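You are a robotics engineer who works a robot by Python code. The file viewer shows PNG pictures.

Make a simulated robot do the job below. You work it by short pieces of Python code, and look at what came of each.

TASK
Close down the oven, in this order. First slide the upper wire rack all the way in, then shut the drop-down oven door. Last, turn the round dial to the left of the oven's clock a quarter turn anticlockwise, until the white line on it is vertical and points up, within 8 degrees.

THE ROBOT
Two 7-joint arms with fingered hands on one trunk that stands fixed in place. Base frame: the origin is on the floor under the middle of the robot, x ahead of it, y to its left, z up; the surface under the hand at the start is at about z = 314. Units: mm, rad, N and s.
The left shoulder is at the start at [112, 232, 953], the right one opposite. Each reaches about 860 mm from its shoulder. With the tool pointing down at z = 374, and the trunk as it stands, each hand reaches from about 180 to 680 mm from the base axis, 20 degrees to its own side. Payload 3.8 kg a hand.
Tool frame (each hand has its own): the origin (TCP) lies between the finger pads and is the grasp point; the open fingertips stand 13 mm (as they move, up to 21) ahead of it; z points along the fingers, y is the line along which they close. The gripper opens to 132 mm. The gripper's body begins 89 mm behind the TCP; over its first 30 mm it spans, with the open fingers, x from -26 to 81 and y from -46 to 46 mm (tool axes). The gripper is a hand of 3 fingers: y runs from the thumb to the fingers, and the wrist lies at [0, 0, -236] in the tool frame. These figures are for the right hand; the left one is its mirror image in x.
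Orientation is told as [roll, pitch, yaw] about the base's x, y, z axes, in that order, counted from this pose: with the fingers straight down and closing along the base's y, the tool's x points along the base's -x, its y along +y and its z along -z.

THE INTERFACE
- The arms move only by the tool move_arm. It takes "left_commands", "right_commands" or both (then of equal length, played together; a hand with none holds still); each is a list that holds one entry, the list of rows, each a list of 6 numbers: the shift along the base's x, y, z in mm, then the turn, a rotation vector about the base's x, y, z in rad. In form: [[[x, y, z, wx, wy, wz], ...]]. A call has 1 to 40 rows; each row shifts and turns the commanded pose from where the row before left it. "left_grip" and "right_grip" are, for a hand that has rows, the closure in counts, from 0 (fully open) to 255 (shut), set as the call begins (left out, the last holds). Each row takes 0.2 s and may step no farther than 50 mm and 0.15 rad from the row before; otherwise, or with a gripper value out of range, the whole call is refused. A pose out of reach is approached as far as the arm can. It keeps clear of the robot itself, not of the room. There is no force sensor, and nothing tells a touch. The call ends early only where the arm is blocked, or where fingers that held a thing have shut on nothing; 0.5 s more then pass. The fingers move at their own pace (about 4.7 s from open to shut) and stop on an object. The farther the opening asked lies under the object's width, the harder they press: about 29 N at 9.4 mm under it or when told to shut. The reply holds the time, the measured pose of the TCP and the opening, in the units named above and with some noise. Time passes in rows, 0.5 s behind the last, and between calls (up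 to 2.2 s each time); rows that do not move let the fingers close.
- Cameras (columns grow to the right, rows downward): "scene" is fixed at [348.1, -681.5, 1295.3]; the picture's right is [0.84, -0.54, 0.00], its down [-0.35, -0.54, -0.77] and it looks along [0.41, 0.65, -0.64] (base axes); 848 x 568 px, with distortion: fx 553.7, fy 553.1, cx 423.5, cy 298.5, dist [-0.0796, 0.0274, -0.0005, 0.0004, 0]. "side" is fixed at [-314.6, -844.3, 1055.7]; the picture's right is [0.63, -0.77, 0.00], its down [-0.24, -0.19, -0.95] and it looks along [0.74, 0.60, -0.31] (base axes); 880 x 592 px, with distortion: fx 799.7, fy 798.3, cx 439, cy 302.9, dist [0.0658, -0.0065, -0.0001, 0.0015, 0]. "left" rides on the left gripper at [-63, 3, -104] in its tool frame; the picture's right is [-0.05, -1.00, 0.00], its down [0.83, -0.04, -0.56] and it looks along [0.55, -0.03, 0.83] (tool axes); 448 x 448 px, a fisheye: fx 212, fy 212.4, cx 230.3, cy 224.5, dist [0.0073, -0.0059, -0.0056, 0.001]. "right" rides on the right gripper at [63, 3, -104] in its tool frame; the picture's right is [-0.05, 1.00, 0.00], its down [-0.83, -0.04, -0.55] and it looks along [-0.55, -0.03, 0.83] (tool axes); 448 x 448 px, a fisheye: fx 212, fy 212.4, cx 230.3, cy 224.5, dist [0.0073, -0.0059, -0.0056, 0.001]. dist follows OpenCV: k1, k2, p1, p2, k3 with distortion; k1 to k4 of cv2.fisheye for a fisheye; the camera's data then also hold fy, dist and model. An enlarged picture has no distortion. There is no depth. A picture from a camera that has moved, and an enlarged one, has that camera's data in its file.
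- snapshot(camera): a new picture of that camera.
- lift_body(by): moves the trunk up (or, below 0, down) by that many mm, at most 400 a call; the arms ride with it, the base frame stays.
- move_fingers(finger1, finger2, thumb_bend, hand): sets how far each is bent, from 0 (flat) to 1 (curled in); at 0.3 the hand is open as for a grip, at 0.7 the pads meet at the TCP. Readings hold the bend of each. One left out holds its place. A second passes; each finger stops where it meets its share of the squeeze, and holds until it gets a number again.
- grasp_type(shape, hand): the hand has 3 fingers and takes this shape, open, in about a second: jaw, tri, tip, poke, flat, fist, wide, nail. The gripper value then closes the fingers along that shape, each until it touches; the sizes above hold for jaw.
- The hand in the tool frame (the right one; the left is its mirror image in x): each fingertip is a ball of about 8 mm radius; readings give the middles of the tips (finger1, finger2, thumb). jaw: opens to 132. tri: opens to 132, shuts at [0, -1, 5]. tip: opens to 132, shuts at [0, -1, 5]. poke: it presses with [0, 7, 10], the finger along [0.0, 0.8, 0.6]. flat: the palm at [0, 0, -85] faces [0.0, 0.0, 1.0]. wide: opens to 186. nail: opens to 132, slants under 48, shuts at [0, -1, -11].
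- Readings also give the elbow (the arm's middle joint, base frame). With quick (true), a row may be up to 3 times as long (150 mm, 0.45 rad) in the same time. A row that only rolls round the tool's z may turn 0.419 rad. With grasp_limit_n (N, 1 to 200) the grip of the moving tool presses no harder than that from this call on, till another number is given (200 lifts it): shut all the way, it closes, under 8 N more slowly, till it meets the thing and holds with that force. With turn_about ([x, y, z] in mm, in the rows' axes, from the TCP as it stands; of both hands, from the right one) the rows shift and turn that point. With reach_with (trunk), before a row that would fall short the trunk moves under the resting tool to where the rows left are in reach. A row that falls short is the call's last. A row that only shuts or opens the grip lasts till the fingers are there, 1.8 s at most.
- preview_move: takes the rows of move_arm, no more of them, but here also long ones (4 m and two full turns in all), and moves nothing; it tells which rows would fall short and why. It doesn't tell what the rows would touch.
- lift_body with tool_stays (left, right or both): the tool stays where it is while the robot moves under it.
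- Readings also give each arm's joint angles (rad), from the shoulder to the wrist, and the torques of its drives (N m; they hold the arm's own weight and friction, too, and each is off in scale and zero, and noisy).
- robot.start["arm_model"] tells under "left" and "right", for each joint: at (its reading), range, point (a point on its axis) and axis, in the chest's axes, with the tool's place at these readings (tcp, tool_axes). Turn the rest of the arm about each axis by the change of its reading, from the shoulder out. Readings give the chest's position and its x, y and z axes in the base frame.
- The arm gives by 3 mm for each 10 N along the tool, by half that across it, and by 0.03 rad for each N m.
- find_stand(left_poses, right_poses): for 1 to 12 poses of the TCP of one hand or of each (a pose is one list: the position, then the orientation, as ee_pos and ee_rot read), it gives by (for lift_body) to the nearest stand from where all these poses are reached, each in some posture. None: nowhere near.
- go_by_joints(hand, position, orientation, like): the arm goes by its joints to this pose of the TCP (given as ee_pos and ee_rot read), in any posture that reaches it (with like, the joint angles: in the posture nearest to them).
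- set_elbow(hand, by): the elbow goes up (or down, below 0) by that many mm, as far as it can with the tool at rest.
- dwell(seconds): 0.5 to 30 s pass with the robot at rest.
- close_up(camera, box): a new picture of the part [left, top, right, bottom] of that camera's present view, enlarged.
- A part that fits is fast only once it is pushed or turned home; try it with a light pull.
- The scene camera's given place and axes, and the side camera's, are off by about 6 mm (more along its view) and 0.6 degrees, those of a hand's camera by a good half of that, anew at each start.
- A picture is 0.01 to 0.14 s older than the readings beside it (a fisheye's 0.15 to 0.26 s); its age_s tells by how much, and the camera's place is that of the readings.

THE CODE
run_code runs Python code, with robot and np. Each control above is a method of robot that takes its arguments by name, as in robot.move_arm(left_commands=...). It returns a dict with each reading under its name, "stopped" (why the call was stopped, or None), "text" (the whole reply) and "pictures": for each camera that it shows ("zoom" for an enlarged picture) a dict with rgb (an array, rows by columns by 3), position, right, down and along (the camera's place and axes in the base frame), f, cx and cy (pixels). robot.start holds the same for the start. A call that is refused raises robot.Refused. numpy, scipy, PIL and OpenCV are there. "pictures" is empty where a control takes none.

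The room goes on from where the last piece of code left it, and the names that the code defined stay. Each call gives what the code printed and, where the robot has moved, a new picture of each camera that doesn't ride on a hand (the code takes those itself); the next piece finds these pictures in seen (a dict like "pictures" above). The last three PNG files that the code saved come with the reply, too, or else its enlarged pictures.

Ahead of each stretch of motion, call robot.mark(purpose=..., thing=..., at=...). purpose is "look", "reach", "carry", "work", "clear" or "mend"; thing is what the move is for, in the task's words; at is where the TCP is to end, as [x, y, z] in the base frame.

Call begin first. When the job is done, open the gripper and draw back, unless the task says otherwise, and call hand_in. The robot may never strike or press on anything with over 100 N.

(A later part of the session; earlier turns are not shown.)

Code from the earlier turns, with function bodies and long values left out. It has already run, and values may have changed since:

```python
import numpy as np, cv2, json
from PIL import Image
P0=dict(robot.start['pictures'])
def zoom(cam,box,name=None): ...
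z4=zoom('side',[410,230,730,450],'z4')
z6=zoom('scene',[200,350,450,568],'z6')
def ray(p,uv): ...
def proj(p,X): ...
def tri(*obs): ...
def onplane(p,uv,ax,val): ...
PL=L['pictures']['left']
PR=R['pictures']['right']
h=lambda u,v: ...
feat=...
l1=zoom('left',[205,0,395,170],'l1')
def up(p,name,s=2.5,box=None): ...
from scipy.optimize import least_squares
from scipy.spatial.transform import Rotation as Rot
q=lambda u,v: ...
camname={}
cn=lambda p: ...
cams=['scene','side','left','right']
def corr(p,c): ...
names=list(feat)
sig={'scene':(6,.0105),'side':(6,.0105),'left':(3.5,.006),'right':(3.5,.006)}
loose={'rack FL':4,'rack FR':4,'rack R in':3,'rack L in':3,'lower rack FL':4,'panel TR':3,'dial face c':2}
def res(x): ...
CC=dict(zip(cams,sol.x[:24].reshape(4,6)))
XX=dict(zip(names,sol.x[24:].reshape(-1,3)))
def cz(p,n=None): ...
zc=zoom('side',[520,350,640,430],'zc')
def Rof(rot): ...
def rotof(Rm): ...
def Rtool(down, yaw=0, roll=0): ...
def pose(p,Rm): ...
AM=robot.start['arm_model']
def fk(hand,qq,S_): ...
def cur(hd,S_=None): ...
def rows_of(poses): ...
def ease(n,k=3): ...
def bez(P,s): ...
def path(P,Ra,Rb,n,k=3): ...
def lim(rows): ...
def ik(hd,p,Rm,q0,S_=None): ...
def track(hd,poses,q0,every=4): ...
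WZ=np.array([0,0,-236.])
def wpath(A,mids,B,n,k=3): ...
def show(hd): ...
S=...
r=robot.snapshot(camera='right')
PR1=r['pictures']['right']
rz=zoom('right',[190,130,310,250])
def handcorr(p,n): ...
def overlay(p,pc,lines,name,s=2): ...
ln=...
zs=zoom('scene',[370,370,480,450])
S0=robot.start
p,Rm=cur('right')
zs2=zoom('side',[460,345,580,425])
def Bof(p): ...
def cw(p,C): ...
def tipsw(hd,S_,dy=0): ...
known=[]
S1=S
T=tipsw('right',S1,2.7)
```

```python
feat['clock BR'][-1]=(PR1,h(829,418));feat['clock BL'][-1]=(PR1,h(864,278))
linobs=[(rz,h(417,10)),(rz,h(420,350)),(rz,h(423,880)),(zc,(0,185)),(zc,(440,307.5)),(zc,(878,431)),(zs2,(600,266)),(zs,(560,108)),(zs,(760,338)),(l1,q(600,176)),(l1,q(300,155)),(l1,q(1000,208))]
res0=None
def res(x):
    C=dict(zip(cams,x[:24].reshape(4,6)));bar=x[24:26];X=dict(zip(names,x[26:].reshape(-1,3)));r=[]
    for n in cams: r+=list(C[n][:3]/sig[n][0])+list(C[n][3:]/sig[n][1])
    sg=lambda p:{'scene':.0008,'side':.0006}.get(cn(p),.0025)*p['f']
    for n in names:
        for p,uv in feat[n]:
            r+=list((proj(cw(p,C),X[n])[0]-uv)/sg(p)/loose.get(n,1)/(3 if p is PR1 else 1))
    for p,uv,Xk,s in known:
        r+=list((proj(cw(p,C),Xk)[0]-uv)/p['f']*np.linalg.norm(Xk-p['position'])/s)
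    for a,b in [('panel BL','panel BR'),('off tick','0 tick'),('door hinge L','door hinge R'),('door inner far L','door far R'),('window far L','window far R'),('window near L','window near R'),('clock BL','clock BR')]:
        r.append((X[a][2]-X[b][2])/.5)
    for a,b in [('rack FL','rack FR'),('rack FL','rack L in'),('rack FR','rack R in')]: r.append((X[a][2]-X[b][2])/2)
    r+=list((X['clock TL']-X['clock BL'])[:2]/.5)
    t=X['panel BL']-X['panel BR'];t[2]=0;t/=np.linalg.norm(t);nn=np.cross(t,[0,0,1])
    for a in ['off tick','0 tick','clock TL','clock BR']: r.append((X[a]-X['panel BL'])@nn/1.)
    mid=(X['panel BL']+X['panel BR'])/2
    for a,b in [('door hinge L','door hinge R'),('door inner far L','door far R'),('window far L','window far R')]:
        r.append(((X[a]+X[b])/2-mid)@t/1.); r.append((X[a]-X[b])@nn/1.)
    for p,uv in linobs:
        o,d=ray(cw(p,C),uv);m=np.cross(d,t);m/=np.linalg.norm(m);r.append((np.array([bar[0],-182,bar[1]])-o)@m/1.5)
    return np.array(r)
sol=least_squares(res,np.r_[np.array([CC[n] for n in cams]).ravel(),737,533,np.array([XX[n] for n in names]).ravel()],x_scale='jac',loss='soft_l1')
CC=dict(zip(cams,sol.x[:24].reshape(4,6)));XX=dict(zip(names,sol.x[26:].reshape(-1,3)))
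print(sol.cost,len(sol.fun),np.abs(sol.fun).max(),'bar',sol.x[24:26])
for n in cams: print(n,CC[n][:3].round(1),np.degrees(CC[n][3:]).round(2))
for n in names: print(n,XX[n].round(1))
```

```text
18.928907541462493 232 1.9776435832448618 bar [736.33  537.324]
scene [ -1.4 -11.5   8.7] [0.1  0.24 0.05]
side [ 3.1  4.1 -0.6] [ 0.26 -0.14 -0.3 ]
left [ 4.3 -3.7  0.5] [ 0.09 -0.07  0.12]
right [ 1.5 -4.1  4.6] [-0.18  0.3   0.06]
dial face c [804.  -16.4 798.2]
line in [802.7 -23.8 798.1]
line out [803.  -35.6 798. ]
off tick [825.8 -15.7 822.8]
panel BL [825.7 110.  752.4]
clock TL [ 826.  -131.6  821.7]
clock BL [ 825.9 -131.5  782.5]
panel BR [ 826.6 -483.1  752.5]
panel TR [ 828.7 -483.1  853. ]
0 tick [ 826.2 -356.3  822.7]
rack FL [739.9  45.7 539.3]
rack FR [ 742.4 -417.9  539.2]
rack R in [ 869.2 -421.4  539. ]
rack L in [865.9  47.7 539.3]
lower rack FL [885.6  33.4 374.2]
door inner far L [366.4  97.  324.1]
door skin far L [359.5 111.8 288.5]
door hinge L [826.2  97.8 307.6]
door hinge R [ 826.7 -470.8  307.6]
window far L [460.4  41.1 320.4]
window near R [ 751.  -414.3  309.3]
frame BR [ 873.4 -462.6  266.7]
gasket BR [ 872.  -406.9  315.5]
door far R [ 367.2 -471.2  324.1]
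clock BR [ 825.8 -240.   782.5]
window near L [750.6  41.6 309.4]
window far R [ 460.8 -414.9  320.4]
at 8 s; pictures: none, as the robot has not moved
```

```python
p,Rm=cur('right')
pts=[p,[699,-182,536],[707,-183,539],[715,-184,540],[723,-184,540],[733,-184,540]]+[[x,-184,540] for x in (747,763,780,797,813,827,839,848,855,860)]
ps=[(np.array(a,float),Rm) for a in pts]
robot.mark(purpose='work',thing='upper wire rack',at=[860,-184,540])
S=robot.move_arm(right_commands=[rows_of(ps)]);show('right');S2=S
PR2=robot.snapshot(camera='right')['pictures']['right'];up(PR2,'right',2)
zs3=zoom('side',[440,250,720,450],'zs3')
zs4=zoom('scene',[420,280,650,480],'zs4')
```

```text
stopped None
right ee_pos [858.7, -183.2, 539.9]
right ee_rot [1.429, 0.0, -1.568]
right grip_width 0.0
right bend [0.72, 0.72, 0.71]
right fingertips [[11.3, 1.6, 3.9], [-12.1, 1.8, 4.9], [-0.5, -6.4, 3.6]]
right joint angles [1.808, 1.049, -1.131, 1.578, -0.211, -0.934, 1.637]
right joint torques [13.45, 8.89, 8.21, 0.81, -0.57, 0.0, 0.1]
right elbow [431.6, -403.1, 618.9]
[127.0, 0.3, 729.3] ["right joints allow a turn about the tool's z of: [5.236, -5.585]", 'trunk travel left (down, up): [-30.0, 451.0]']
zs3 (587, 880, 3) {'position': array([-314.6, -844.3, 1055.7]), 'right': array([ 0.635, -0.773,  0.   ]), 'down': array([-0.236, -0.194, -0.952]), 'along': array([ 0.736,  0.605, -0.305]), 'f': 2345.2, 'cx': 30.4, 'cy': 155.3, 'age_s': 0.126}
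zs4 (572, 848, 3) {'position': array([ 348.1, -681.5, 1295.3]), 'right': array([ 0.842, -0.54 ,  0.   ]), 'down': array([-0.346, -0.539, -0.768]), 'along': array([ 0.414,  0.646, -0.641]), 'f': 1549.1, 'cx': 105.4, 'cy': 52.3, 'age_s': 0.12}
at 11 s; pictures: scene, side, right.png, zs3.png, zs4.png
```

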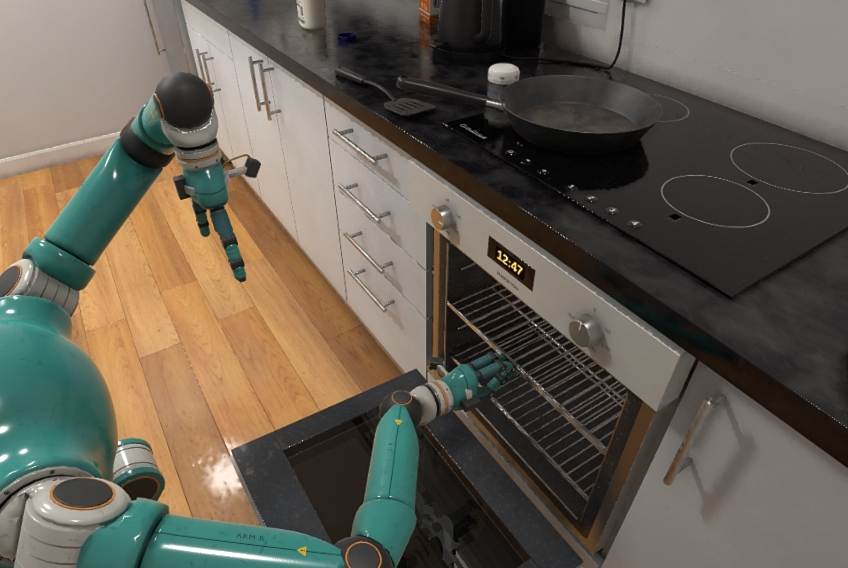

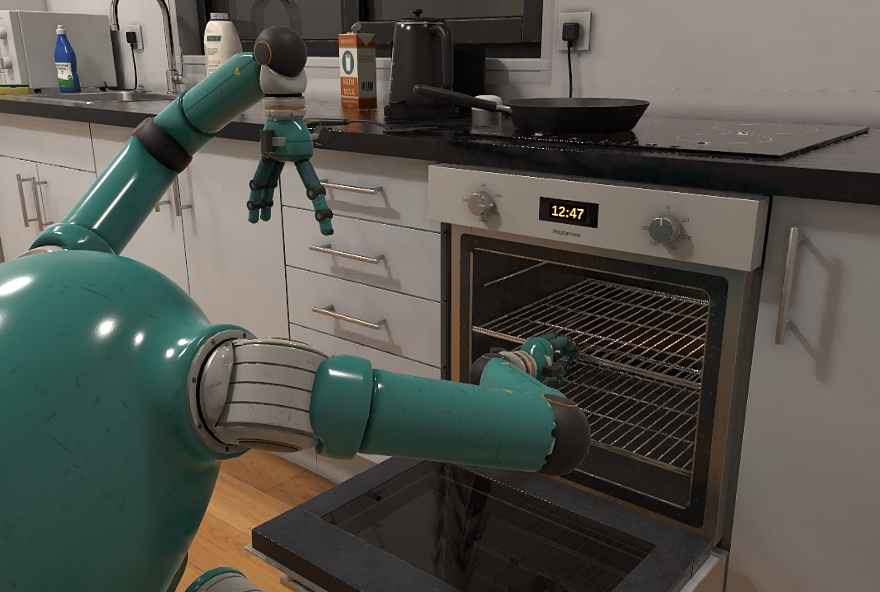

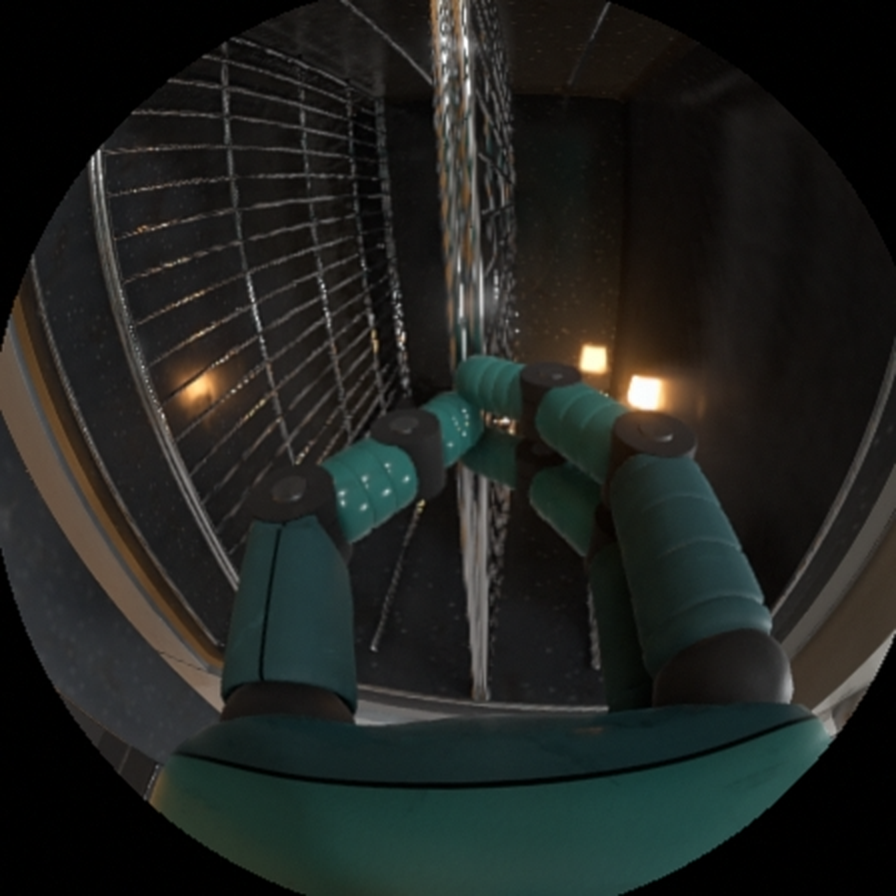

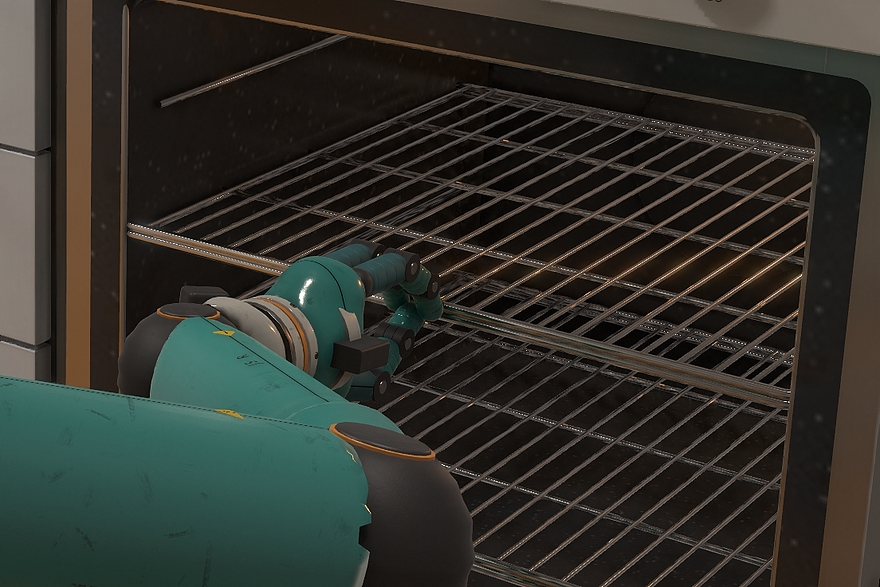

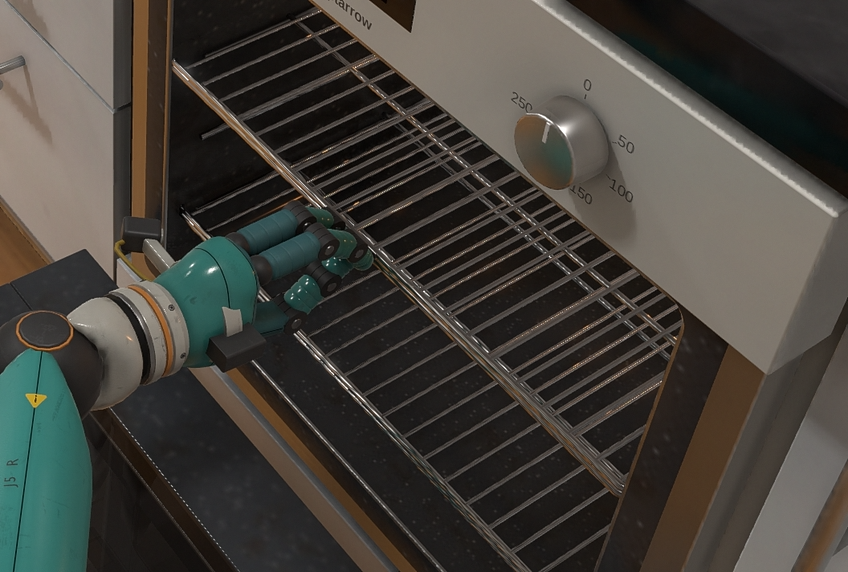

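```python
print('upper',onplane(cz(zs3),(130,231),2,537.3),onplane(cz(zs3),(780,397),2,537.3),onplane(cz(zs4),(176,68),2,537.3),onplane(cz(zs4),(618,486),2,537.3))
print('upper end',tri((cz(zs3),(129,231)),(cz(zs4),(175,67))))
yw=tri((cz(zs3),(129,231)),(cz(zs4),(175,67)))[0][1]
print('lower end',onplane(cz(zs4),(184,213),1,yw),onplane(cz(z4),(197,466),1,yw))
Cc=handcorr(PR2,'right')
for x in (875,885,895): print(x,onplane(cz(zs4),(420,467),0,x),onplane(cz(z4),(400,534),0,x),onplane(Cc,h(135,370),0,x))
```

```text
upper [873.4  38.7 537.3] [ 876.6 -406.8  537.3] [873.1  36.2 537.3] [ 876.  -408.2  537.3]
upper end (array([873.4,  38.9, 536.9]), [0.7, 0.7])
lower end [888.1  38.9 368.9] [891.7  38.9 368.5]
875 [ 875.  -267.   387.6] [ 875.  -150.4  377.1] [ 875.  -167.5  382.8]
885 [ 885.  -258.9  370.3] [ 885.  -144.5  371.4] [ 885.  -171.3  369. ]
895 [ 895.  -250.9  352.9] [ 895.  -138.7  365.7] [ 895.  -175.   355.1]
at 11 s; pictures: none, as the robot has not moved
```

```python
robot.mark(purpose='work',thing='upper wire rack',at=[875,-184,540])
S=robot.move_arm(right_commands=[[[d,0,0,0,0,0] for d in (4,4,3,2,2)]]);show('right');S3=S
zs5=zoom('side',[440,250,720,450],'zs3')
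zs6=zoom('scene',[420,280,650,480],'zs4')
```

```text
stopped None
right ee_pos [871.8, -183.2, 541.3]
right ee_rot [1.43, -0.003, -1.569]
right grip_width 0.0
right bend [0.73, 0.73, 0.71]
right fingertips [[11.8, 1.1, 3.7], [-12.4, 0.8, 4.4], [0.6, -7.5, 3.1]]
right joint angles [1.822, 1.025, -1.126, 1.517, -0.209, -0.897, 1.63]
right joint torques [13.64, 6.61, 8.15, 0.57, -0.42, 0.45, 0.09]
right elbow [436.6, -397.5, 622.9]
[126.6, 0.2, 729.4] ["right joints allow a turn about the tool's z of: [5.411, -5.585]", 'trunk travel left (down, up): [-30.0, 451.0]']
zs3 (587, 880, 3) {'position': array([-314.6, -844.3, 1055.7]), 'right': array([ 0.635, -0.773,  0.   ]), 'down': array([-0.236, -0.194, -0.952]), 'along': array([ 0.736,  0.605, -0.305]), 'f': 2345.2, 'cx': 30.4, 'cy': 155.3, 'age_s': 0.107}
zs4 (572, 848, 3) {'position': array([ 348.1, -681.5, 1295.3]), 'right': array([ 0.842, -0.54 ,  0.   ]), 'down': array([-0.346, -0.539, -0.768]), 'along': array([ 0.414,  0.646, -0.641]), 'f': 1549.1, 'cx': 105.4, 'cy': 52.3, 'age_s': 0.101}
at 13 s; pictures: scene, side, zs3.png, zs4.png
```

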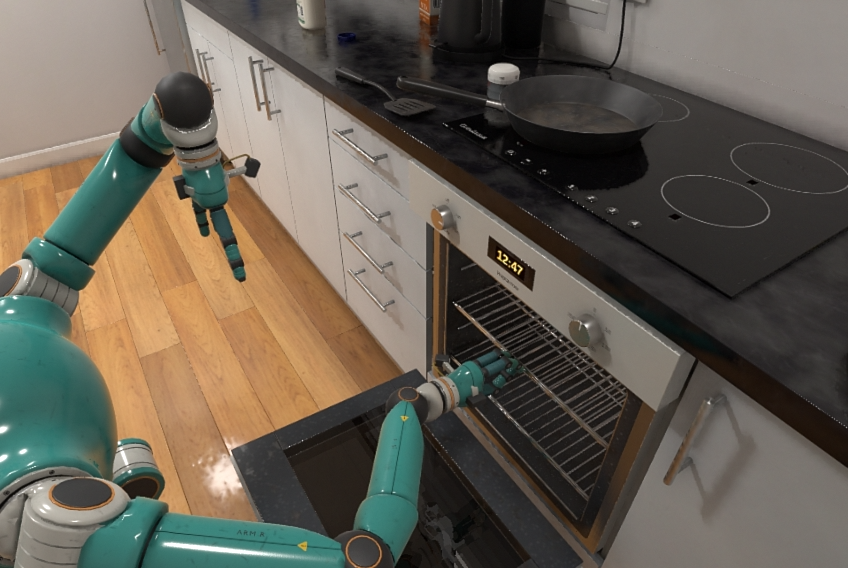

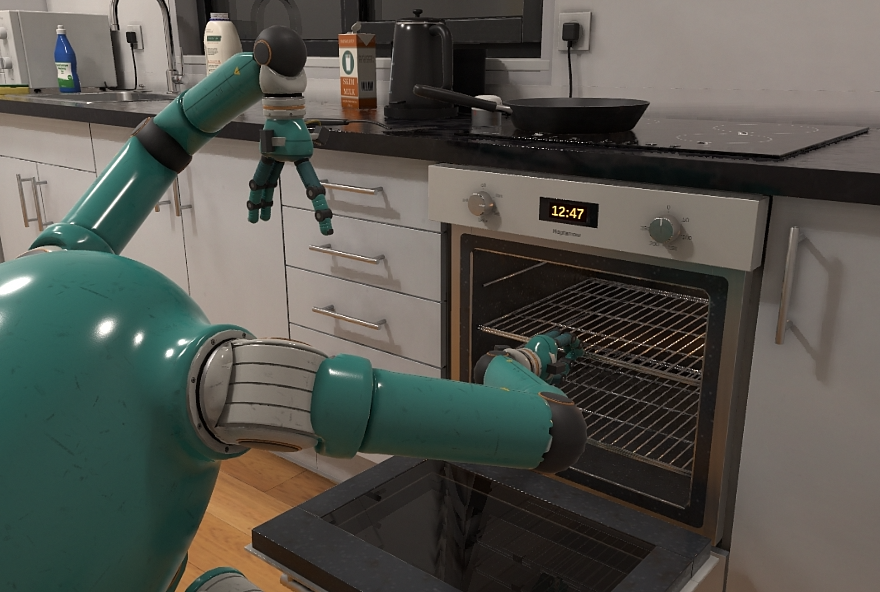

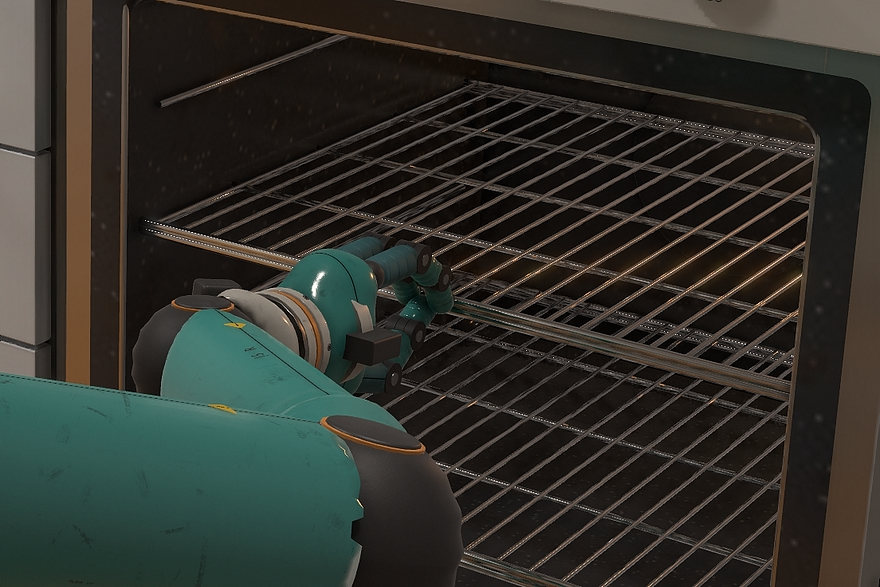

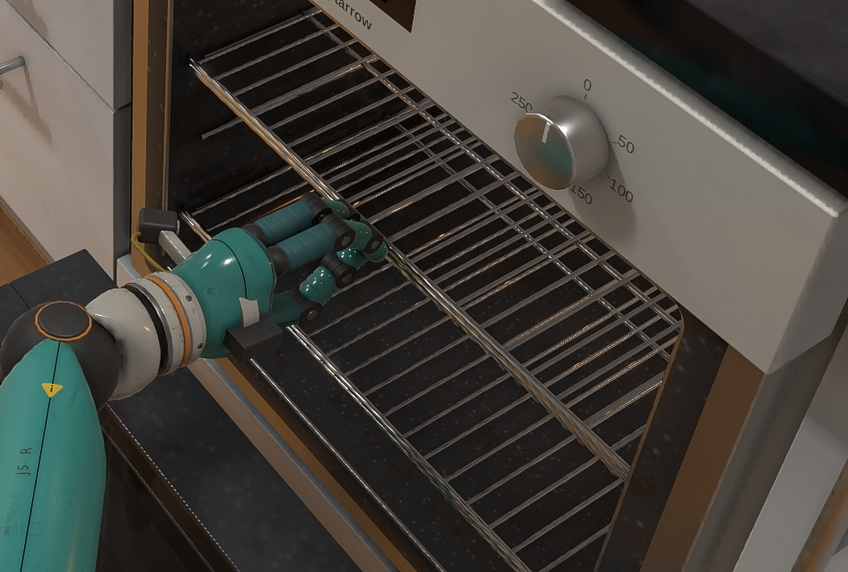

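```python
print('upper end',tri((cz(zs5),(145,226.5)),(cz(zs6),(192,65))))
print('lower end',tri((cz(z4),(196,466)),(cz(zs6),(184,214))))
def jac(hd,S_):
    q0=np.array(S_[hd+'_joint angles']);p0=fk(hd,q0,S_)[0]
    return np.array([(fk(hd,q0+1e-4*e,S_)[0]-p0)/1e-4/1000 for e in np.eye(7)])
print(jac('right',S3)*10)
print(np.array(S3['right_joint torques'])-S2['right_joint torques'])
```

```text
upper end (array([885. ,  33.7, 537.7]), [1.2, 1.2])
lower end (array([885.9,  35.7, 371.5]), [0.1, 0.1])
[[ 1.676  1.84   6.976]
 [ 0.919 -6.57   1.741]
 [ 1.159 -0.637  4.451]
 [-1.981  4.406  0.945]
 [-0.257 -0.111 -1.826]
 [-0.021  2.36  -0.141]
 [-0.     0.    -0.001]]
[ 0.19 -2.28 -0.06 -0.24  0.15  0.45 -0.01]
at 13 s; pictures: none, as the robot has not moved
```

```python
robot.mark(purpose='work',thing='upper wire rack',at=[876,-184,540])
S=robot.move_arm(right_commands=[[[d,0,0,0,0,0] for d in (2,2)]]);show('right');S4=S
print(np.array(S4['right_joint torques'])-S3['right_joint torques'])
zs7=zoom('side',[440,250,720,450])
zs8=zoom('scene',[420,280,650,480])
a=np.hstack([zs5['rgb'][190:270,110:230],zs7['rgb'][190:270,110:230]]);b=np.hstack([zs6['rgb'][30:110,160:280],zs8['rgb'][30:110,160:280]])
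Image.fromarray(np.vstack([a,b])).resize((960,640),Image.LANCZOS).save('cmp.png')
```

```text
stopped None
right ee_pos [873.5, -184.3, 538.0]
right ee_rot [1.424, -0.003, -1.568]
right grip_width 0.0
right bend [0.74, 0.74, 0.74]
right fingertips [[11.8, -1.4, 2.4], [-10.9, -1.2, 2.6], [-0.2, -3.6, 1.1]]
right joint angles [1.836, 1.026, -1.152, 1.504, -0.204, -0.888, 1.648]
right joint torques [16.59, 10.36, 10.19, -1.11, -0.87, -0.14, 0.06]
right elbow [437.4, -397.1, 627.2]
[125.9, 0.2, 731.1] ["right joints allow a turn about the tool's z of: [5.411, -5.585]", 'trunk travel left (down, up): [-30.0, 451.0]']
[ 2.95  3.75  2.04 -1.68 -0.45 -0.59 -0.03]
None (587, 880, 3) {'position': array([-314.6, -844.3, 1055.7]), 'right': array([ 0.635, -0.773,  0.   ]), 'down': array([-0.236, -0.194, -0.952]), 'along': array([ 0.736,  0.605, -0.305]), 'f': 2345.2, 'cx': 30.4, 'cy': 155.3, 'age_s': 0.122}
None (572, 848, 3) {'position': array([ 348.1, -681.5, 1295.3]), 'right': array([ 0.842, -0.54 ,  0.   ]), 'down': array([-0.346, -0.539, -0.768]), 'along': array([ 0.414,  0.646, -0.641]), 'f': 1549.1, 'cx': 105.4, 'cy': 52.3, 'age_s': 0.116}
at 14 s; pictures: scene, side, cmp.png
```

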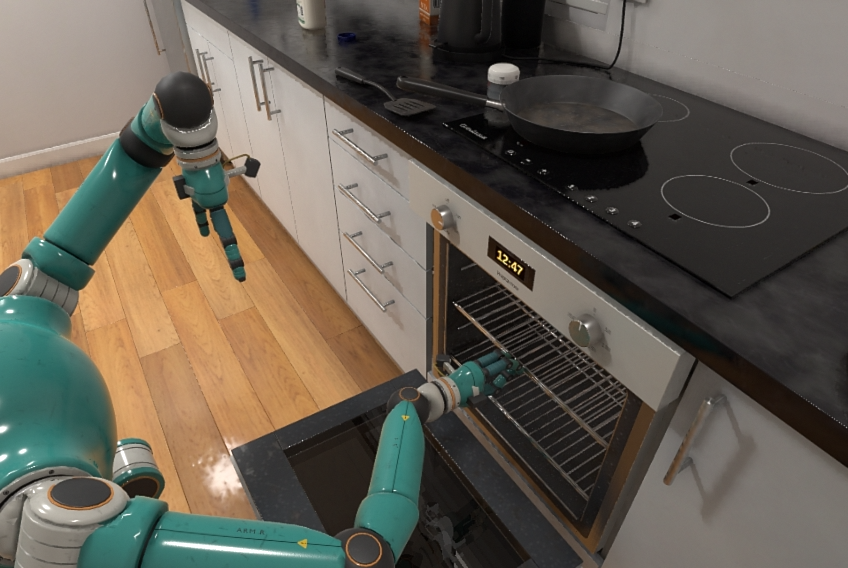

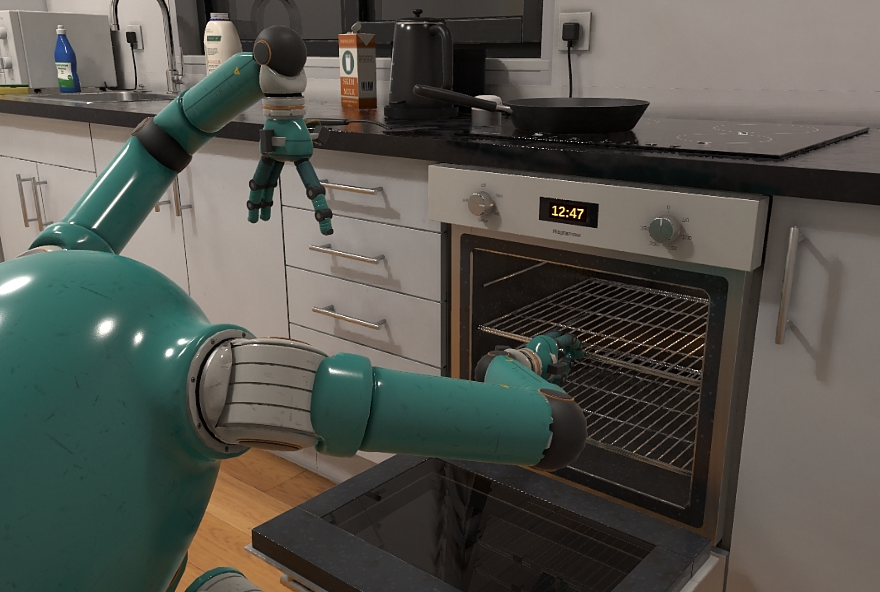

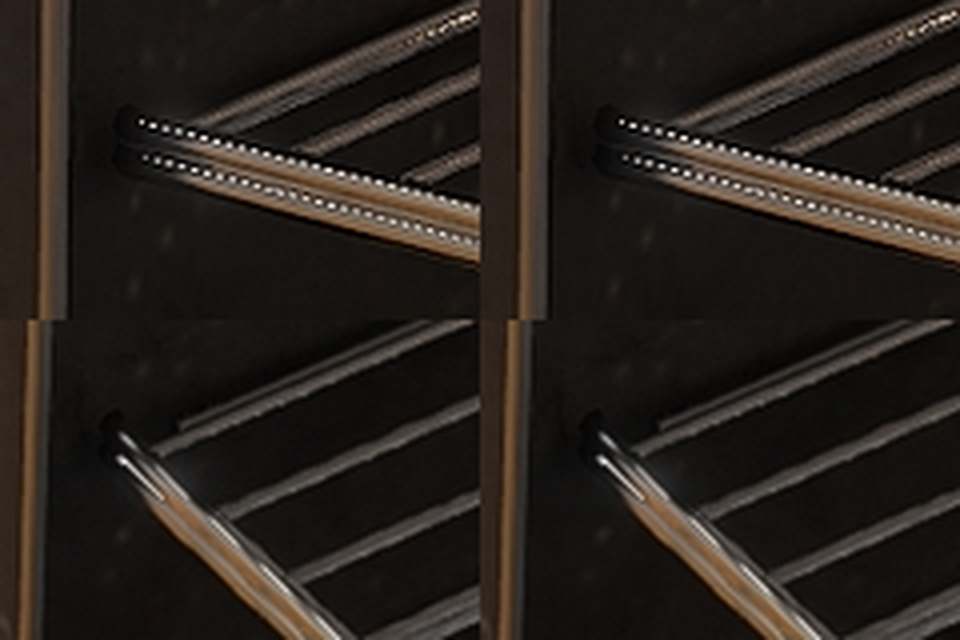

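```python
H=np.array([834.5,0,274.5]);YL,YR=112.,-485.
def dframe(th):
    t=np.radians(th);return np.array([-np.cos(t),0,np.sin(t)]),np.array([-np.sin(t),0,-np.cos(t)])
def doorpose(th,extra=0,u=350,y=68):
    s=np.clip((th-2)/88,0,1);al=np.radians(-4+72*s**1.5);be=np.radians(33-15*s)
    eu,ew=dframe(th);d=np.cos(be)*np.array([0,-1.,0])-np.sin(be)*eu
    z=np.cos(al)*d-np.sin(al)*ew;x=np.cos(al)*ew+np.sin(al)*d;Rm=np.array([x,np.cross(z,x),z]).T
    w=max(8+12*np.cos(al)+4.5*np.sin(al),22*np.cos(al)-15*np.sin(al))
    return H+[0,y,0]+u*eu+(8.5+w+extra)*ew,Rm
def handpts(hd):
    m=1 if hd=='right' else -1
    P=[(0,0,4,8),(12,2,4,8),(-12,2,4,8)]+[(x,y,z,r) for x in(12,-12) for y,z,r in((22,-10,10),(40,-33,12),(36,-60,12))]+[(0,-24,-10,11),(0,-42,-33,13),(0,-36,-60,13)]
    B=[(0,20,-112,30),(0,-20,-112,30),(0,0,-150,40),(0,0,-190,42),(0,0,-236,48),(m*68,3,-110,22),(-m*42,0,-110,22)]
    return np.array(P,float),np.array(B,float)
def boxd(P,lo,hi): return np.linalg.norm(np.maximum(np.maximum(np.array(lo)-P,P-np.array(hi)),0),axis=1)
def clear(hd,ps,th,which):
    A=handpts(hd)[which];P=ps[0]+A[:,:3]@ps[1].T;eu,ew=dframe(th);D=np.stack([(P-H)@eu,P[:,1],(P-H)@ew],1)
    return [round(float(a),0) for a in((boxd(D,[0,YR,-34],[476,YL,8.5])-A[:,3]).min(),(boxd(D,[432,-435,8],[458,62,64])-A[:,3]).min(),(boxd(P,[815,112,0],[2000,2000,900])-A[:,3]).min())]
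for th in (2,15,30,45,60,75,85,90):
    ps=doorpose(th);print(th,ps[0].round(0),ps[1][:,2],clear('left',ps,th,0),clear('left',ps,th,1))
from scipy.interpolate import CubicSpline
def spath(keys,n,k=3,rotw=300):
    # smooth path through key poses, splined at the wrist
    W=np.array([p+Rm@WZ for p,Rm in keys]);Rb=keys[-1][1]
    V=np.array([Rot.from_matrix(Rm@Rb.T).as_rotvec() for _,Rm in keys])
    t=np.r_[0,np.cumsum(np.linalg.norm(np.diff(W,axis=0),axis=1)+50*np.linalg.norm(np.diff(V,axis=0),axis=1))]
    from scipy.interpolate import PchipInterpolator as PI
    fw,fv=PI(t,W),PI(t,V)
    def at(s):
        Rm=Rot.from_rotvec(fv(s)).as_matrix()@Rb;return fw(s)-Rm@WZ,Rm
    ss=np.linspace(0,t[-1],300);r=np.array(rows_of([at(s) for s in ss]))
    al=np.r_[0,np.cumsum(np.sqrt((r[:,:3]**2).sum(1)+rotw**2*(r[:,3:]**2).sum(1)))];al/=al[-1]
    return [at(np.interp(e,al,ss)) for e in ease(n,k)]
pu,Ru=doorpose(2,16)
keysL=[cur('left'),(np.array([580,165,560.]),Rtool(48,-32,0)),(np.array([490,175,300.]),Rtool(12,-54,0)),(pu+[-15,75,0],Ru),(pu,Ru)]
psL=spath(keysL,30)
p,Rm=cur('right')
keysR=[(p,Rm),(p+[-110,-10,8],Rm),(np.array([620,-420,560.]),Rtool(15,-5,90)),(np.array([480,-620,570.]),Rtool(25,-15,90))]
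psR=spath(keysR,22);psR+= [psR[-1]]*8
print(lim(rows_of(psL)),lim(rows_of(psR)))
for a in psL[::2]: print(a[0].round(0),clear('left',a,2,0),clear('left',a,2,1))
print('park',min(min(clear('right',psR[-1],th,w)) for th in range(2,91,2) for w in(0,1)))
print(robot.preview_move(left_commands=[rows_of(psL)],right_commands=[rows_of(psR)])['text'])
arc=[doorpose(t) for t in np.linspace(2,90,10)]
print(robot.preview_move(left_commands=[rows_of(psL+arc)])['text'])
_=track('left',psL+arc,S['left_joint angles'],4);_=track('right',psR[:23],S['right_joint angles'],7)
```

```text
2 [484.  68. 255.] [ 0.541 -0.837 -0.089] [-2.0, 18.0, 303.0] [12.0, 59.0, 345.0]
15 [489.  68. 336.] [ 0.495 -0.859 -0.131] [-1.0, 19.0, 294.0] [17.0, 62.0, 335.0]
30 [517.  68. 424.] [ 0.482 -0.87  -0.099] [0.0, 20.0, 266.0] [28.0, 65.0, 298.0]
45 [566.  68. 501.] [ 0.535 -0.844 -0.038] [0.0, 22.0, 222.0] [43.0, 64.0, 246.0]
60 [634.  68. 563.] [ 0.653 -0.758  0.003] [0.0, 23.0, 161.0] [59.0, 62.0, 188.0]
75 [717.  68. 605.] [ 0.802 -0.597 -0.017] [0.0, 24.0, 86.0] [72.0, 61.0, 126.0]
85 [778.  68. 621.] [ 0.892 -0.445 -0.074] [0.0, 25.0, 35.0] [82.0, 61.0, 83.0]
90 [809.  68. 624.] [ 0.927 -0.356 -0.116] [0.0, 26.0, 15.0] [87.0, 61.0, 60.0]
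(np.float64(30.3), np.float64(0.079)) (np.float64(33.2), np.float64(0.035))
[466.  75. 813.] [478.0, 522.0, 325.0] [573.0, 616.0, 262.0]
[476.  84. 797.] [463.0, 507.0, 315.0] [557.0, 601.0, 255.0]
[500. 103. 759.] [425.0, 474.0, 291.0] [517.0, 562.0, 242.0]
[524. 122. 720.] [385.0, 442.0, 267.0] [471.0, 519.0, 233.0]
[546. 138. 679.] [345.0, 411.0, 246.0] [423.0, 475.0, 227.0]
[563. 151. 636.] [304.0, 382.0, 228.0] [375.0, 432.0, 225.0]
[576. 161. 591.] [260.0, 350.0, 216.0] [324.0, 386.0, 227.0]
[581. 167. 542.] [213.0, 312.0, 211.0] [272.0, 340.0, 234.0]
[575. 173. 493.] [168.0, 267.0, 217.0] [223.0, 295.0, 251.0]
[559. 179. 444.] [126.0, 221.0, 233.0] [184.0, 256.0, 276.0]
[537. 183. 397.] [90.0, 178.0, 254.0] [149.0, 218.0, 303.0]
[512. 182. 348.] [58.0, 139.0, 277.0] [122.0, 187.0, 325.0]
[489. 174. 298.] [45.0, 108.0, 299.0] [110.0, 164.0, 344.0]
[471. 153. 247.] [35.0, 84.0, 316.0] [95.0, 143.0, 359.0]
[477.  94. 239.] [17.0, 30.0, 310.0] [42.0, 85.0, 352.0]
[483.  68. 239.] [13.0, 18.0, 303.0] [20.0, 59.0, 346.0]
park 65.0
every row is in reach
left fingertips at the last pose, as now bent (base frame): [[549.0, 104.0, 248.0], [547.0, 105.0, 224.0], [423.0, 24.0, 241.0]]
right fingertips at the last pose, as now bent (base frame): [[491.0, -609.0, 570.0], [484.0, -632.0, 570.0], [485.0, -620.0, 569.0]]
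left hand would fall short: row 40 (row 40: joint 5 at its end (1 is at the shoulder); short by 11.0 mm and 0.035 rad; another posture of the arm reaches the last pose; with reach_with the robot looks for a place from which the rows are in reach)
left fingertips at the last pose, as now bent (base frame): [[819.0, 100.0, 557.0], [810.0, 79.0, 550.0], [814.0, 44.0, 695.0]]
0 [466.  75. 813.] [ 2.91  1.01 -1.15  1.69 -0.94  2.01 -0.06] 0.0 elbow [427. 336. 907.] wrist [ 466.   75. 1049.]
4 [500. 103. 759.] [ 2.71  1.14 -1.04  1.91 -1.16  1.93 -0.21] 0.0 elbow [433. 379. 860.] wrist [465. 113. 993.]
8 [546. 138. 679.] [ 2.38  1.35 -0.92  2.19 -1.49  1.69 -0.47] 0.0 elbow [408. 447. 792.] wrist [460. 172. 896.]
12 [576. 161. 591.] [ 1.9   1.58 -0.81  2.39 -1.86  1.22 -0.7 ] 0.0 elbow [344. 508. 742.] wrist [450. 231. 778.]
16 [575. 173. 493.] [ 1.27  1.69 -0.71  2.4  -2.46  0.61 -0.69] 0.0 elbow [284. 539. 713.] wrist [429. 288. 640.]
20 [537. 183. 397.] [ 0.59  1.38 -0.38  2.19 -2.86  0.14 -0.89] 0.0 elbow [202. 544. 605.] wrist [390. 339. 495.]
24 [489. 174. 298.] [ 0.58  1.13 -0.6   1.79 -2.86 -0.42 -1.21] 0.0 elbow [172. 511. 531.] wrist [354. 362. 346.]
28 [477.  94. 239.] [ 0.76  0.88 -0.83  1.51 -2.84 -0.59 -1.35] 0.0 elbow [195. 448. 464.] wrist [349. 292. 260.]
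32 [486.  68. 316.] [ 0.8   1.03 -0.83  1.84 -2.63 -0.32 -1.31] 0.0 elbow [216. 479. 498.] wrist [366. 270. 346.]
36 [591.  68. 528.] [ 0.94  1.12 -0.44  2.15 -2.11  0.07 -0.88] 0.0 elbow [263. 490. 533.] wrist [455. 261. 532.]
40 [809.  68. 624.] [ 1.44  0.2   0.12  1.77 -2.86  0.91 -0.44] 9.8 elbow [368. 214. 461.] wrist [594. 162. 650.]
0 [ 874. -184.  538.] [ 1.8   1.01 -1.09  1.5  -0.21 -0.88  1.6 ] 0.0 elbow [ 433. -396.  617.] wrist [ 640. -185.  573.]
7 [ 708. -245.  552.] [ 1.22  1.27 -0.61  2.2  -0.21 -1.13  1.44] 0.0 elbow [ 317. -496.  591.] wrist [ 475. -242.  592.]
14 [ 602. -447.  562.] [ 0.04  1.3   0.59  2.29  0.1  -0.7   1.29] 0.0 elbow [ 110. -558.  647.] wrist [ 376. -423.  627.]
21 [ 484. -614.  570.] [-0.59  1.08  1.11  2.13  0.68 -0.32  0.89] 0.0 elbow [ -13. -530.  735.] wrist [ 277. -560.  668.]
22 [ 480. -620.  570.] [-0.6   1.07  1.11  2.12  0.71 -0.31  0.87] 0.0 elbow [ -16. -528.  739.] wrist [ 273. -564.  670.]
at 14 s; pictures: scene, side
```

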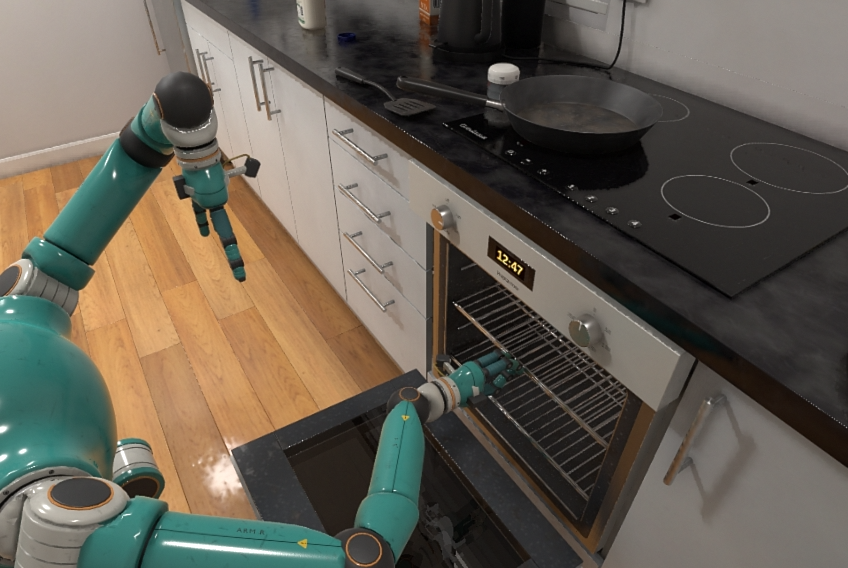

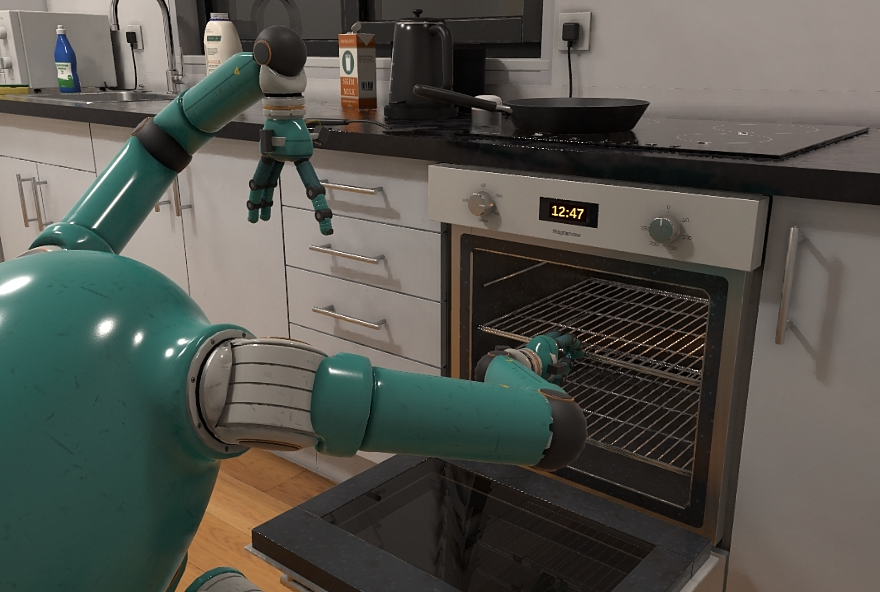

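```python
def ik(hd,p,Rm,q0,S_=None):
    S_=S_ or S;rg=np.array(AM[hd]['range'])
    def f(qq):
        a,b,_=fk(hd,qq,S_);return np.r_[a-p,300*Rot.from_matrix(b@Rm.T).as_rotvec(),2*(qq-q0),W3*(qq[2]+1.136)]
    s=least_squares(f,np.clip(q0,rg[:,0]+1e-3,rg[:,1]-1e-3),bounds=(rg[:,0],rg[:,1]));return s.x,np.linalg.norm(s.fun[:6])
def doorpose(th,extra=0,u=350,y=70):
    s=np.clip((th-2)/88,0,1);al=np.radians(np.interp(s,[0,.15,.35,.6,1],AL));be=np.radians(np.interp(s,[0,.15,.35,.6,1],BE))
    eu,ew=dframe(th);d=np.cos(be)*np.array([0,-1.,0])-np.sin(be)*eu
    z=np.cos(al)*d-np.sin(al)*ew;x=np.cos(al)*ew+np.sin(al)*d;Rm=np.array([x,np.cross(z,x),z]).T
    w=max(8+12*np.cos(al)+4.5*np.sin(al),22*np.cos(al)-15*np.sin(al))
    return H+[0,y,0]+u*eu+(8.5+w+extra)*ew,Rm
AL=[-3,4,16,36,70];BE=[35,38,46,58,70]
for th in (2,8,15,22,30,38,45,52,60,75,85,90):
    ps=doorpose(th);print(th,ps[0].round(0),ps[1][:,2],clear('left',ps,th,0),clear('left',ps,th,1))
pu,Ru=doorpose(2,16)
keysL=[cur('left'),(np.array([600,230,560.]),Rtool(48,-5,0)),(np.array([500,195,300.]),Rtool(16,-38,0)),(pu+[-10,75,0],Ru),(pu,Ru)]
psL=spath(keysL,30)
arc=[doorpose(t) for t in np.linspace(2,90,23)]
print(robot.preview_move(left_commands=[rows_of(psL[::2]+arc)])['text'])
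for W3 in (0,3):
    _=track('left',psL+arc,S['left_joint angles'],4)
```

```text
2 [484.  70. 255.] [ 0.571 -0.818 -0.072] [-0.0, 18.0, 305.0] [12.0, 58.0, 349.0]
8 [484.  70. 293.] [ 0.588 -0.805 -0.079] [-0.0, 17.0, 305.0] [13.0, 56.0, 351.0]
15 [489.  70. 337.] [ 0.61  -0.787 -0.093] [-0.0, 17.0, 301.0] [14.0, 54.0, 349.0]
22 [499.  70. 379.] [ 0.659 -0.745 -0.104] [0.0, 16.0, 294.0] [17.0, 48.0, 345.0]
30 [517.  70. 424.] [ 0.713 -0.689 -0.13 ] [0.0, 16.0, 278.0] [22.0, 41.0, 330.0]
38 [541.  70. 467.] [ 0.773 -0.616 -0.155] [0.0, 11.0, 257.0] [22.0, 32.0, 311.0]
45 [566.  70. 501.] [ 0.822 -0.54  -0.178] [0.0, 8.0, 233.0] [18.0, 25.0, 290.0]
52 [596.  70. 532.] [ 0.863 -0.461 -0.209] [0.0, 8.0, 206.0] [18.0, 21.0, 265.0]
60 [635.  70. 563.] [ 0.894 -0.38  -0.236] [0.0, 12.0, 168.0] [26.0, 21.0, 231.0]
75 [718.  70. 606.] [ 0.929 -0.24  -0.282] [0.0, 25.0, 88.0] [50.0, 30.0, 153.0]
85 [778.  70. 621.] [ 0.938 -0.155 -0.31 ] [0.0, 35.0, 34.0] [66.0, 38.0, 94.0]
90 [810.  70. 624.] [ 0.94  -0.117 -0.321] [0.0, 40.0, 9.0] [74.0, 39.0, 64.0]
left hand would fall short: row 29, 30, 31, 32, 33, 34, 35, 36, 37, 38 (row 29: the arm would meet the robot's body; short by 9.0 mm and 0.017 rad; another posture of the arm reaches the last pose; with reach_with the robot looks for a place from which the rows are in reach)
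left fingertips at the last pose, as now bent (base frame): [[819.0, 143.0, 607.0], [811.0, 136.0, 586.0], [814.0, 0.0, 648.0]]
0 [466.  75. 813.] [ 2.91  1.01 -1.15  1.69 -0.94  2.01 -0.06] 0.0 elbow [427. 336. 907.] wrist [ 466.   75. 1049.]
4 [505. 117. 752.] [ 2.78  1.19 -1.16  1.94 -1.16  1.89 -0.14] 0.0 elbow [420. 391. 871.] wrist [464. 118. 985.]
8 [558. 177. 662.] [ 2.55  1.46 -1.21  2.25 -1.56  1.61 -0.26] 0.0 elbow [380. 465. 819.] wrist [457. 182. 876.]
12 [599. 228. 565.] [ 2.23  1.69 -1.35  2.44 -2.18  1.22 -0.21] 0.0 elbow [326. 514. 778.] wrist [443. 241. 742.]
16 [584. 247. 457.] [ 0.71  1.36 -0.22  2.42 -2.86  0.98 -0.48] 0.2 elbow [226. 538. 603.] wrist [394. 292. 590.]
20 [530. 225. 362.] [ 0.33  0.86 -0.09  2.22 -2.86  0.37 -1.2 ] 0.0 elbow [ 85. 479. 499.] wrist [337. 324. 457.]
24 [492. 179. 278.] [ 0.45  0.92 -0.44  1.81 -2.86 -0.29 -1.32] 0.0 elbow [118. 480. 493.] wrist [323. 336. 329.]
28 [480.  99. 239.] [ 0.73  0.85 -0.78  1.5  -2.86 -0.6  -1.34] 0.0 elbow [185. 443. 458.] wrist [346. 292. 257.]
32 [483.  70. 281.] [ 0.7   0.85 -0.73  1.69 -2.81 -0.41 -1.35] 0.0 elbow [177. 447. 461.] wrist [346. 261. 299.]
36 [499.  70. 379.] [ 0.56  0.84 -0.47  2.09 -2.67 -0.02 -1.28] 0.0 elbow [140. 456. 467.] wrist [343. 246. 403.]
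40 [541.  70. 467.] [ 0.59  0.56 -0.22  2.35 -2.75  0.52 -1.13] 0.0 elbow [127. 387. 422.] wrist [358. 216. 503.]
44 [605.  70. 541.] [ 0.89 -0.25  0.13  2.41 -2.86  1.18 -1.65] 0.3 elbow [170. 129. 406.] wrist [399. 174. 592.]
48 [689.  70. 594.] [ 1.71  1.12 -0.82  2.23 -2.86  1.21  0.06] 28.5 elbow [410. 432. 624.] wrist [482. 149. 686.]
52 [785.  70. 622.] [ 2.64  1.05 -1.94  1.89 -2.83  1.05  0.72] 0.0 elbow [459. 358. 817.] wrist [563. 105. 696.]
53 [810.  70. 624.] [ 2.64  1.   -1.95  1.78 -2.78  1.01  0.68] 0.0 elbow [465. 344. 818.] wrist [588.  98. 701.]
0 [466.  75. 813.] [ 2.91  1.01 -1.15  1.69 -0.94  2.01 -0.06] 0.0 elbow [427. 336. 907.] wrist [ 466.   75. 1049.]
4 [505. 117. 752.] [ 2.77  1.18 -1.14  1.94 -1.17  1.9  -0.14] 0.0 elbow [422. 390. 869.] wrist [464. 118. 985.]
8 [558. 177. 662.] [ 2.5   1.46 -1.15  2.25 -1.57  1.64 -0.26] 0.0 elbow [384. 465. 812.] wrist [457. 182. 876.]
12 [599. 228. 565.] [ 2.07  1.68 -1.17  2.43 -2.17  1.25 -0.24] 0.0 elbow [327. 516. 765.] wrist [443. 241. 742.]
16 [584. 247. 457.] [ 0.71  1.36 -0.22  2.42 -2.86  0.98 -0.48] 0.3 elbow [226. 539. 604.] wrist [394. 292. 590.]
20 [530. 225. 362.] [ 0.33  0.86 -0.09  2.22 -2.86  0.37 -1.2 ] 0.0 elbow [ 85. 479. 499.] wrist [337. 324. 457.]
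24 [492. 179. 278.] [ 0.49  0.99 -0.53  1.81 -2.56 -0.32 -1.57] 0.0 elbow [136. 491. 504.] wrist [323. 336. 329.]
28 [480.  99. 239.] [ 0.91  0.96 -1.1   1.5  -2.42 -0.7  -1.65] 0.0 elbow [234. 456. 481.] wrist [345. 292. 257.]
32 [483.  70. 281.] [ 0.92  1.   -1.09  1.7  -2.22 -0.57 -1.8 ] 0.0 elbow [239. 464. 490.] wrist [346. 261. 299.]
36 [499.  70. 379.] [ 0.98  1.19 -1.09  2.11 -1.48 -0.53 -2.22] 0.0 elbow [259. 498. 541.] wrist [343. 246. 403.]
40 [541.  70. 467.] [ 1.22  1.29 -1.13  2.38 -0.77 -0.78 -2.59] 0.0 elbow [307. 499. 583.] wrist [358. 215. 503.]
44 [605.  70. 541.] [ 1.56  1.25 -1.12  2.44 -0.25 -1.1  -2.76] 0.0 elbow [370. 470. 616.] wrist [399. 173. 592.]
48 [689.  70. 594.] [ 1.86  1.17 -1.12  2.25  0.08 -1.22 -2.81] 0.0 elbow [421. 432. 656.] wrist [471. 138. 657.]
52 [785.  70. 622.] [ 2.04  1.03 -1.14  1.89  0.25 -1.2  -2.96] 0.0 elbow [457. 384. 679.] wrist [563. 105. 696.]
53 [810.  70. 624.] [ 2.07  0.99 -1.14  1.78  0.27 -1.17 -3.  ] 0.0 elbow [464. 369. 682.] wrist [588.  98. 700.]
at 14 s; pictures: scene, side
```

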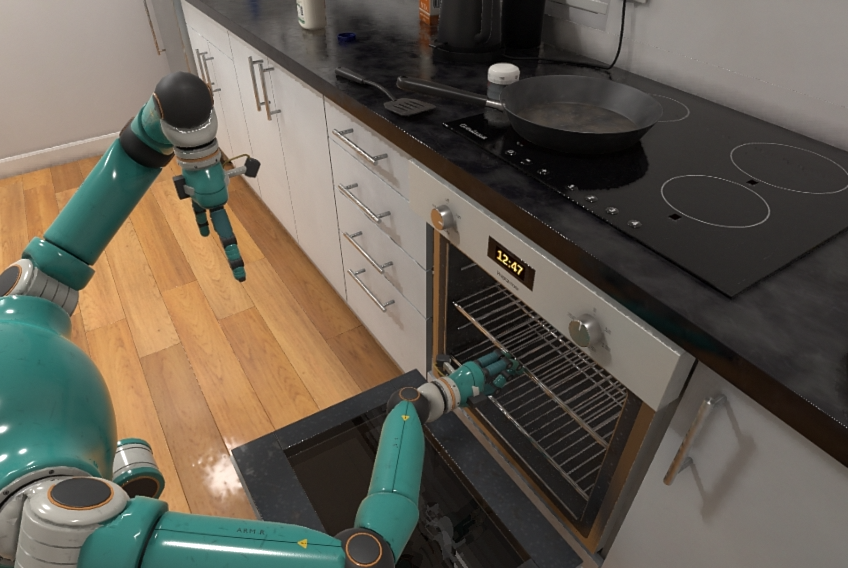

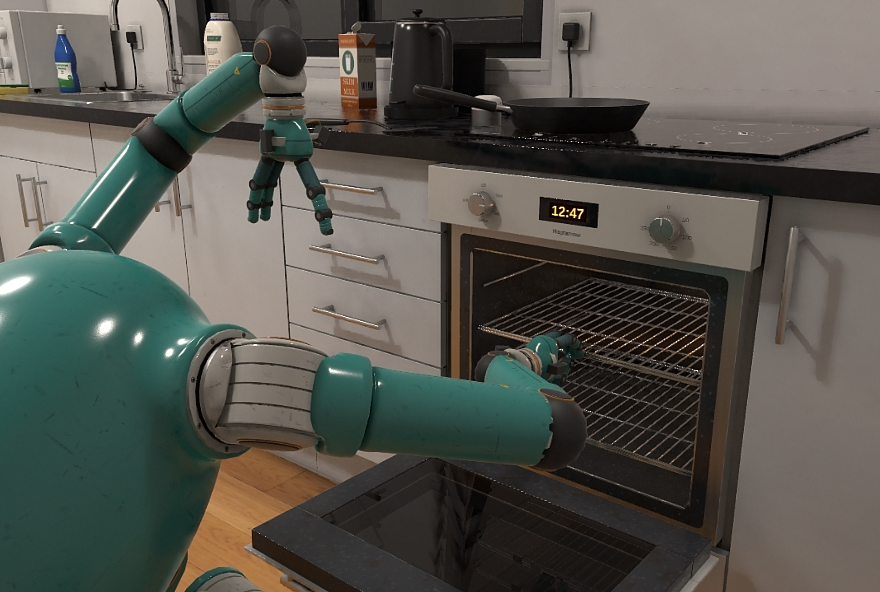

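```python
p,Rm=cur('right')
import itertools
def boxpts(lo,hi,n=5):
    P=[]
    for ax in range(3):
        o=[a for a in range(3) if a!=ax]
        for c in itertools.product(*[(lo[a],hi[a]) for a in o]):
            for t in np.linspace(lo[ax],hi[ax],n):
                v=np.zeros(3);v[ax]=t;v[o]=c;P.append(v)
    return np.array(P)
h1=zoom('side',[490,315,600,390],'h1');h2=zoom('scene',[415,335,535,420],'h2')
```

```text
h1 (587, 880, 3) {'position': array([-314.6, -844.3, 1055.7]), 'right': array([ 0.635, -0.773,  0.   ]), 'down': array([-0.236, -0.194, -0.952]), 'along': array([ 0.736,  0.605, -0.305]), 'f': 6253.8, 'cx': -386.4, 'cy': -94.6, 'age_s': 0.122}
h2 (572, 848, 3) {'position': array([ 348.1, -681.5, 1295.3]), 'right': array([ 0.842, -0.54 ,  0.   ]), 'down': array([-0.346, -0.539, -0.768]), 'along': array([ 0.414,  0.646, -0.641]), 'f': 3680.7, 'cx': 78.9, 'cy': -242.9, 'age_s': 0.116}
at 14 s; pictures: h1.png, h2.png
```

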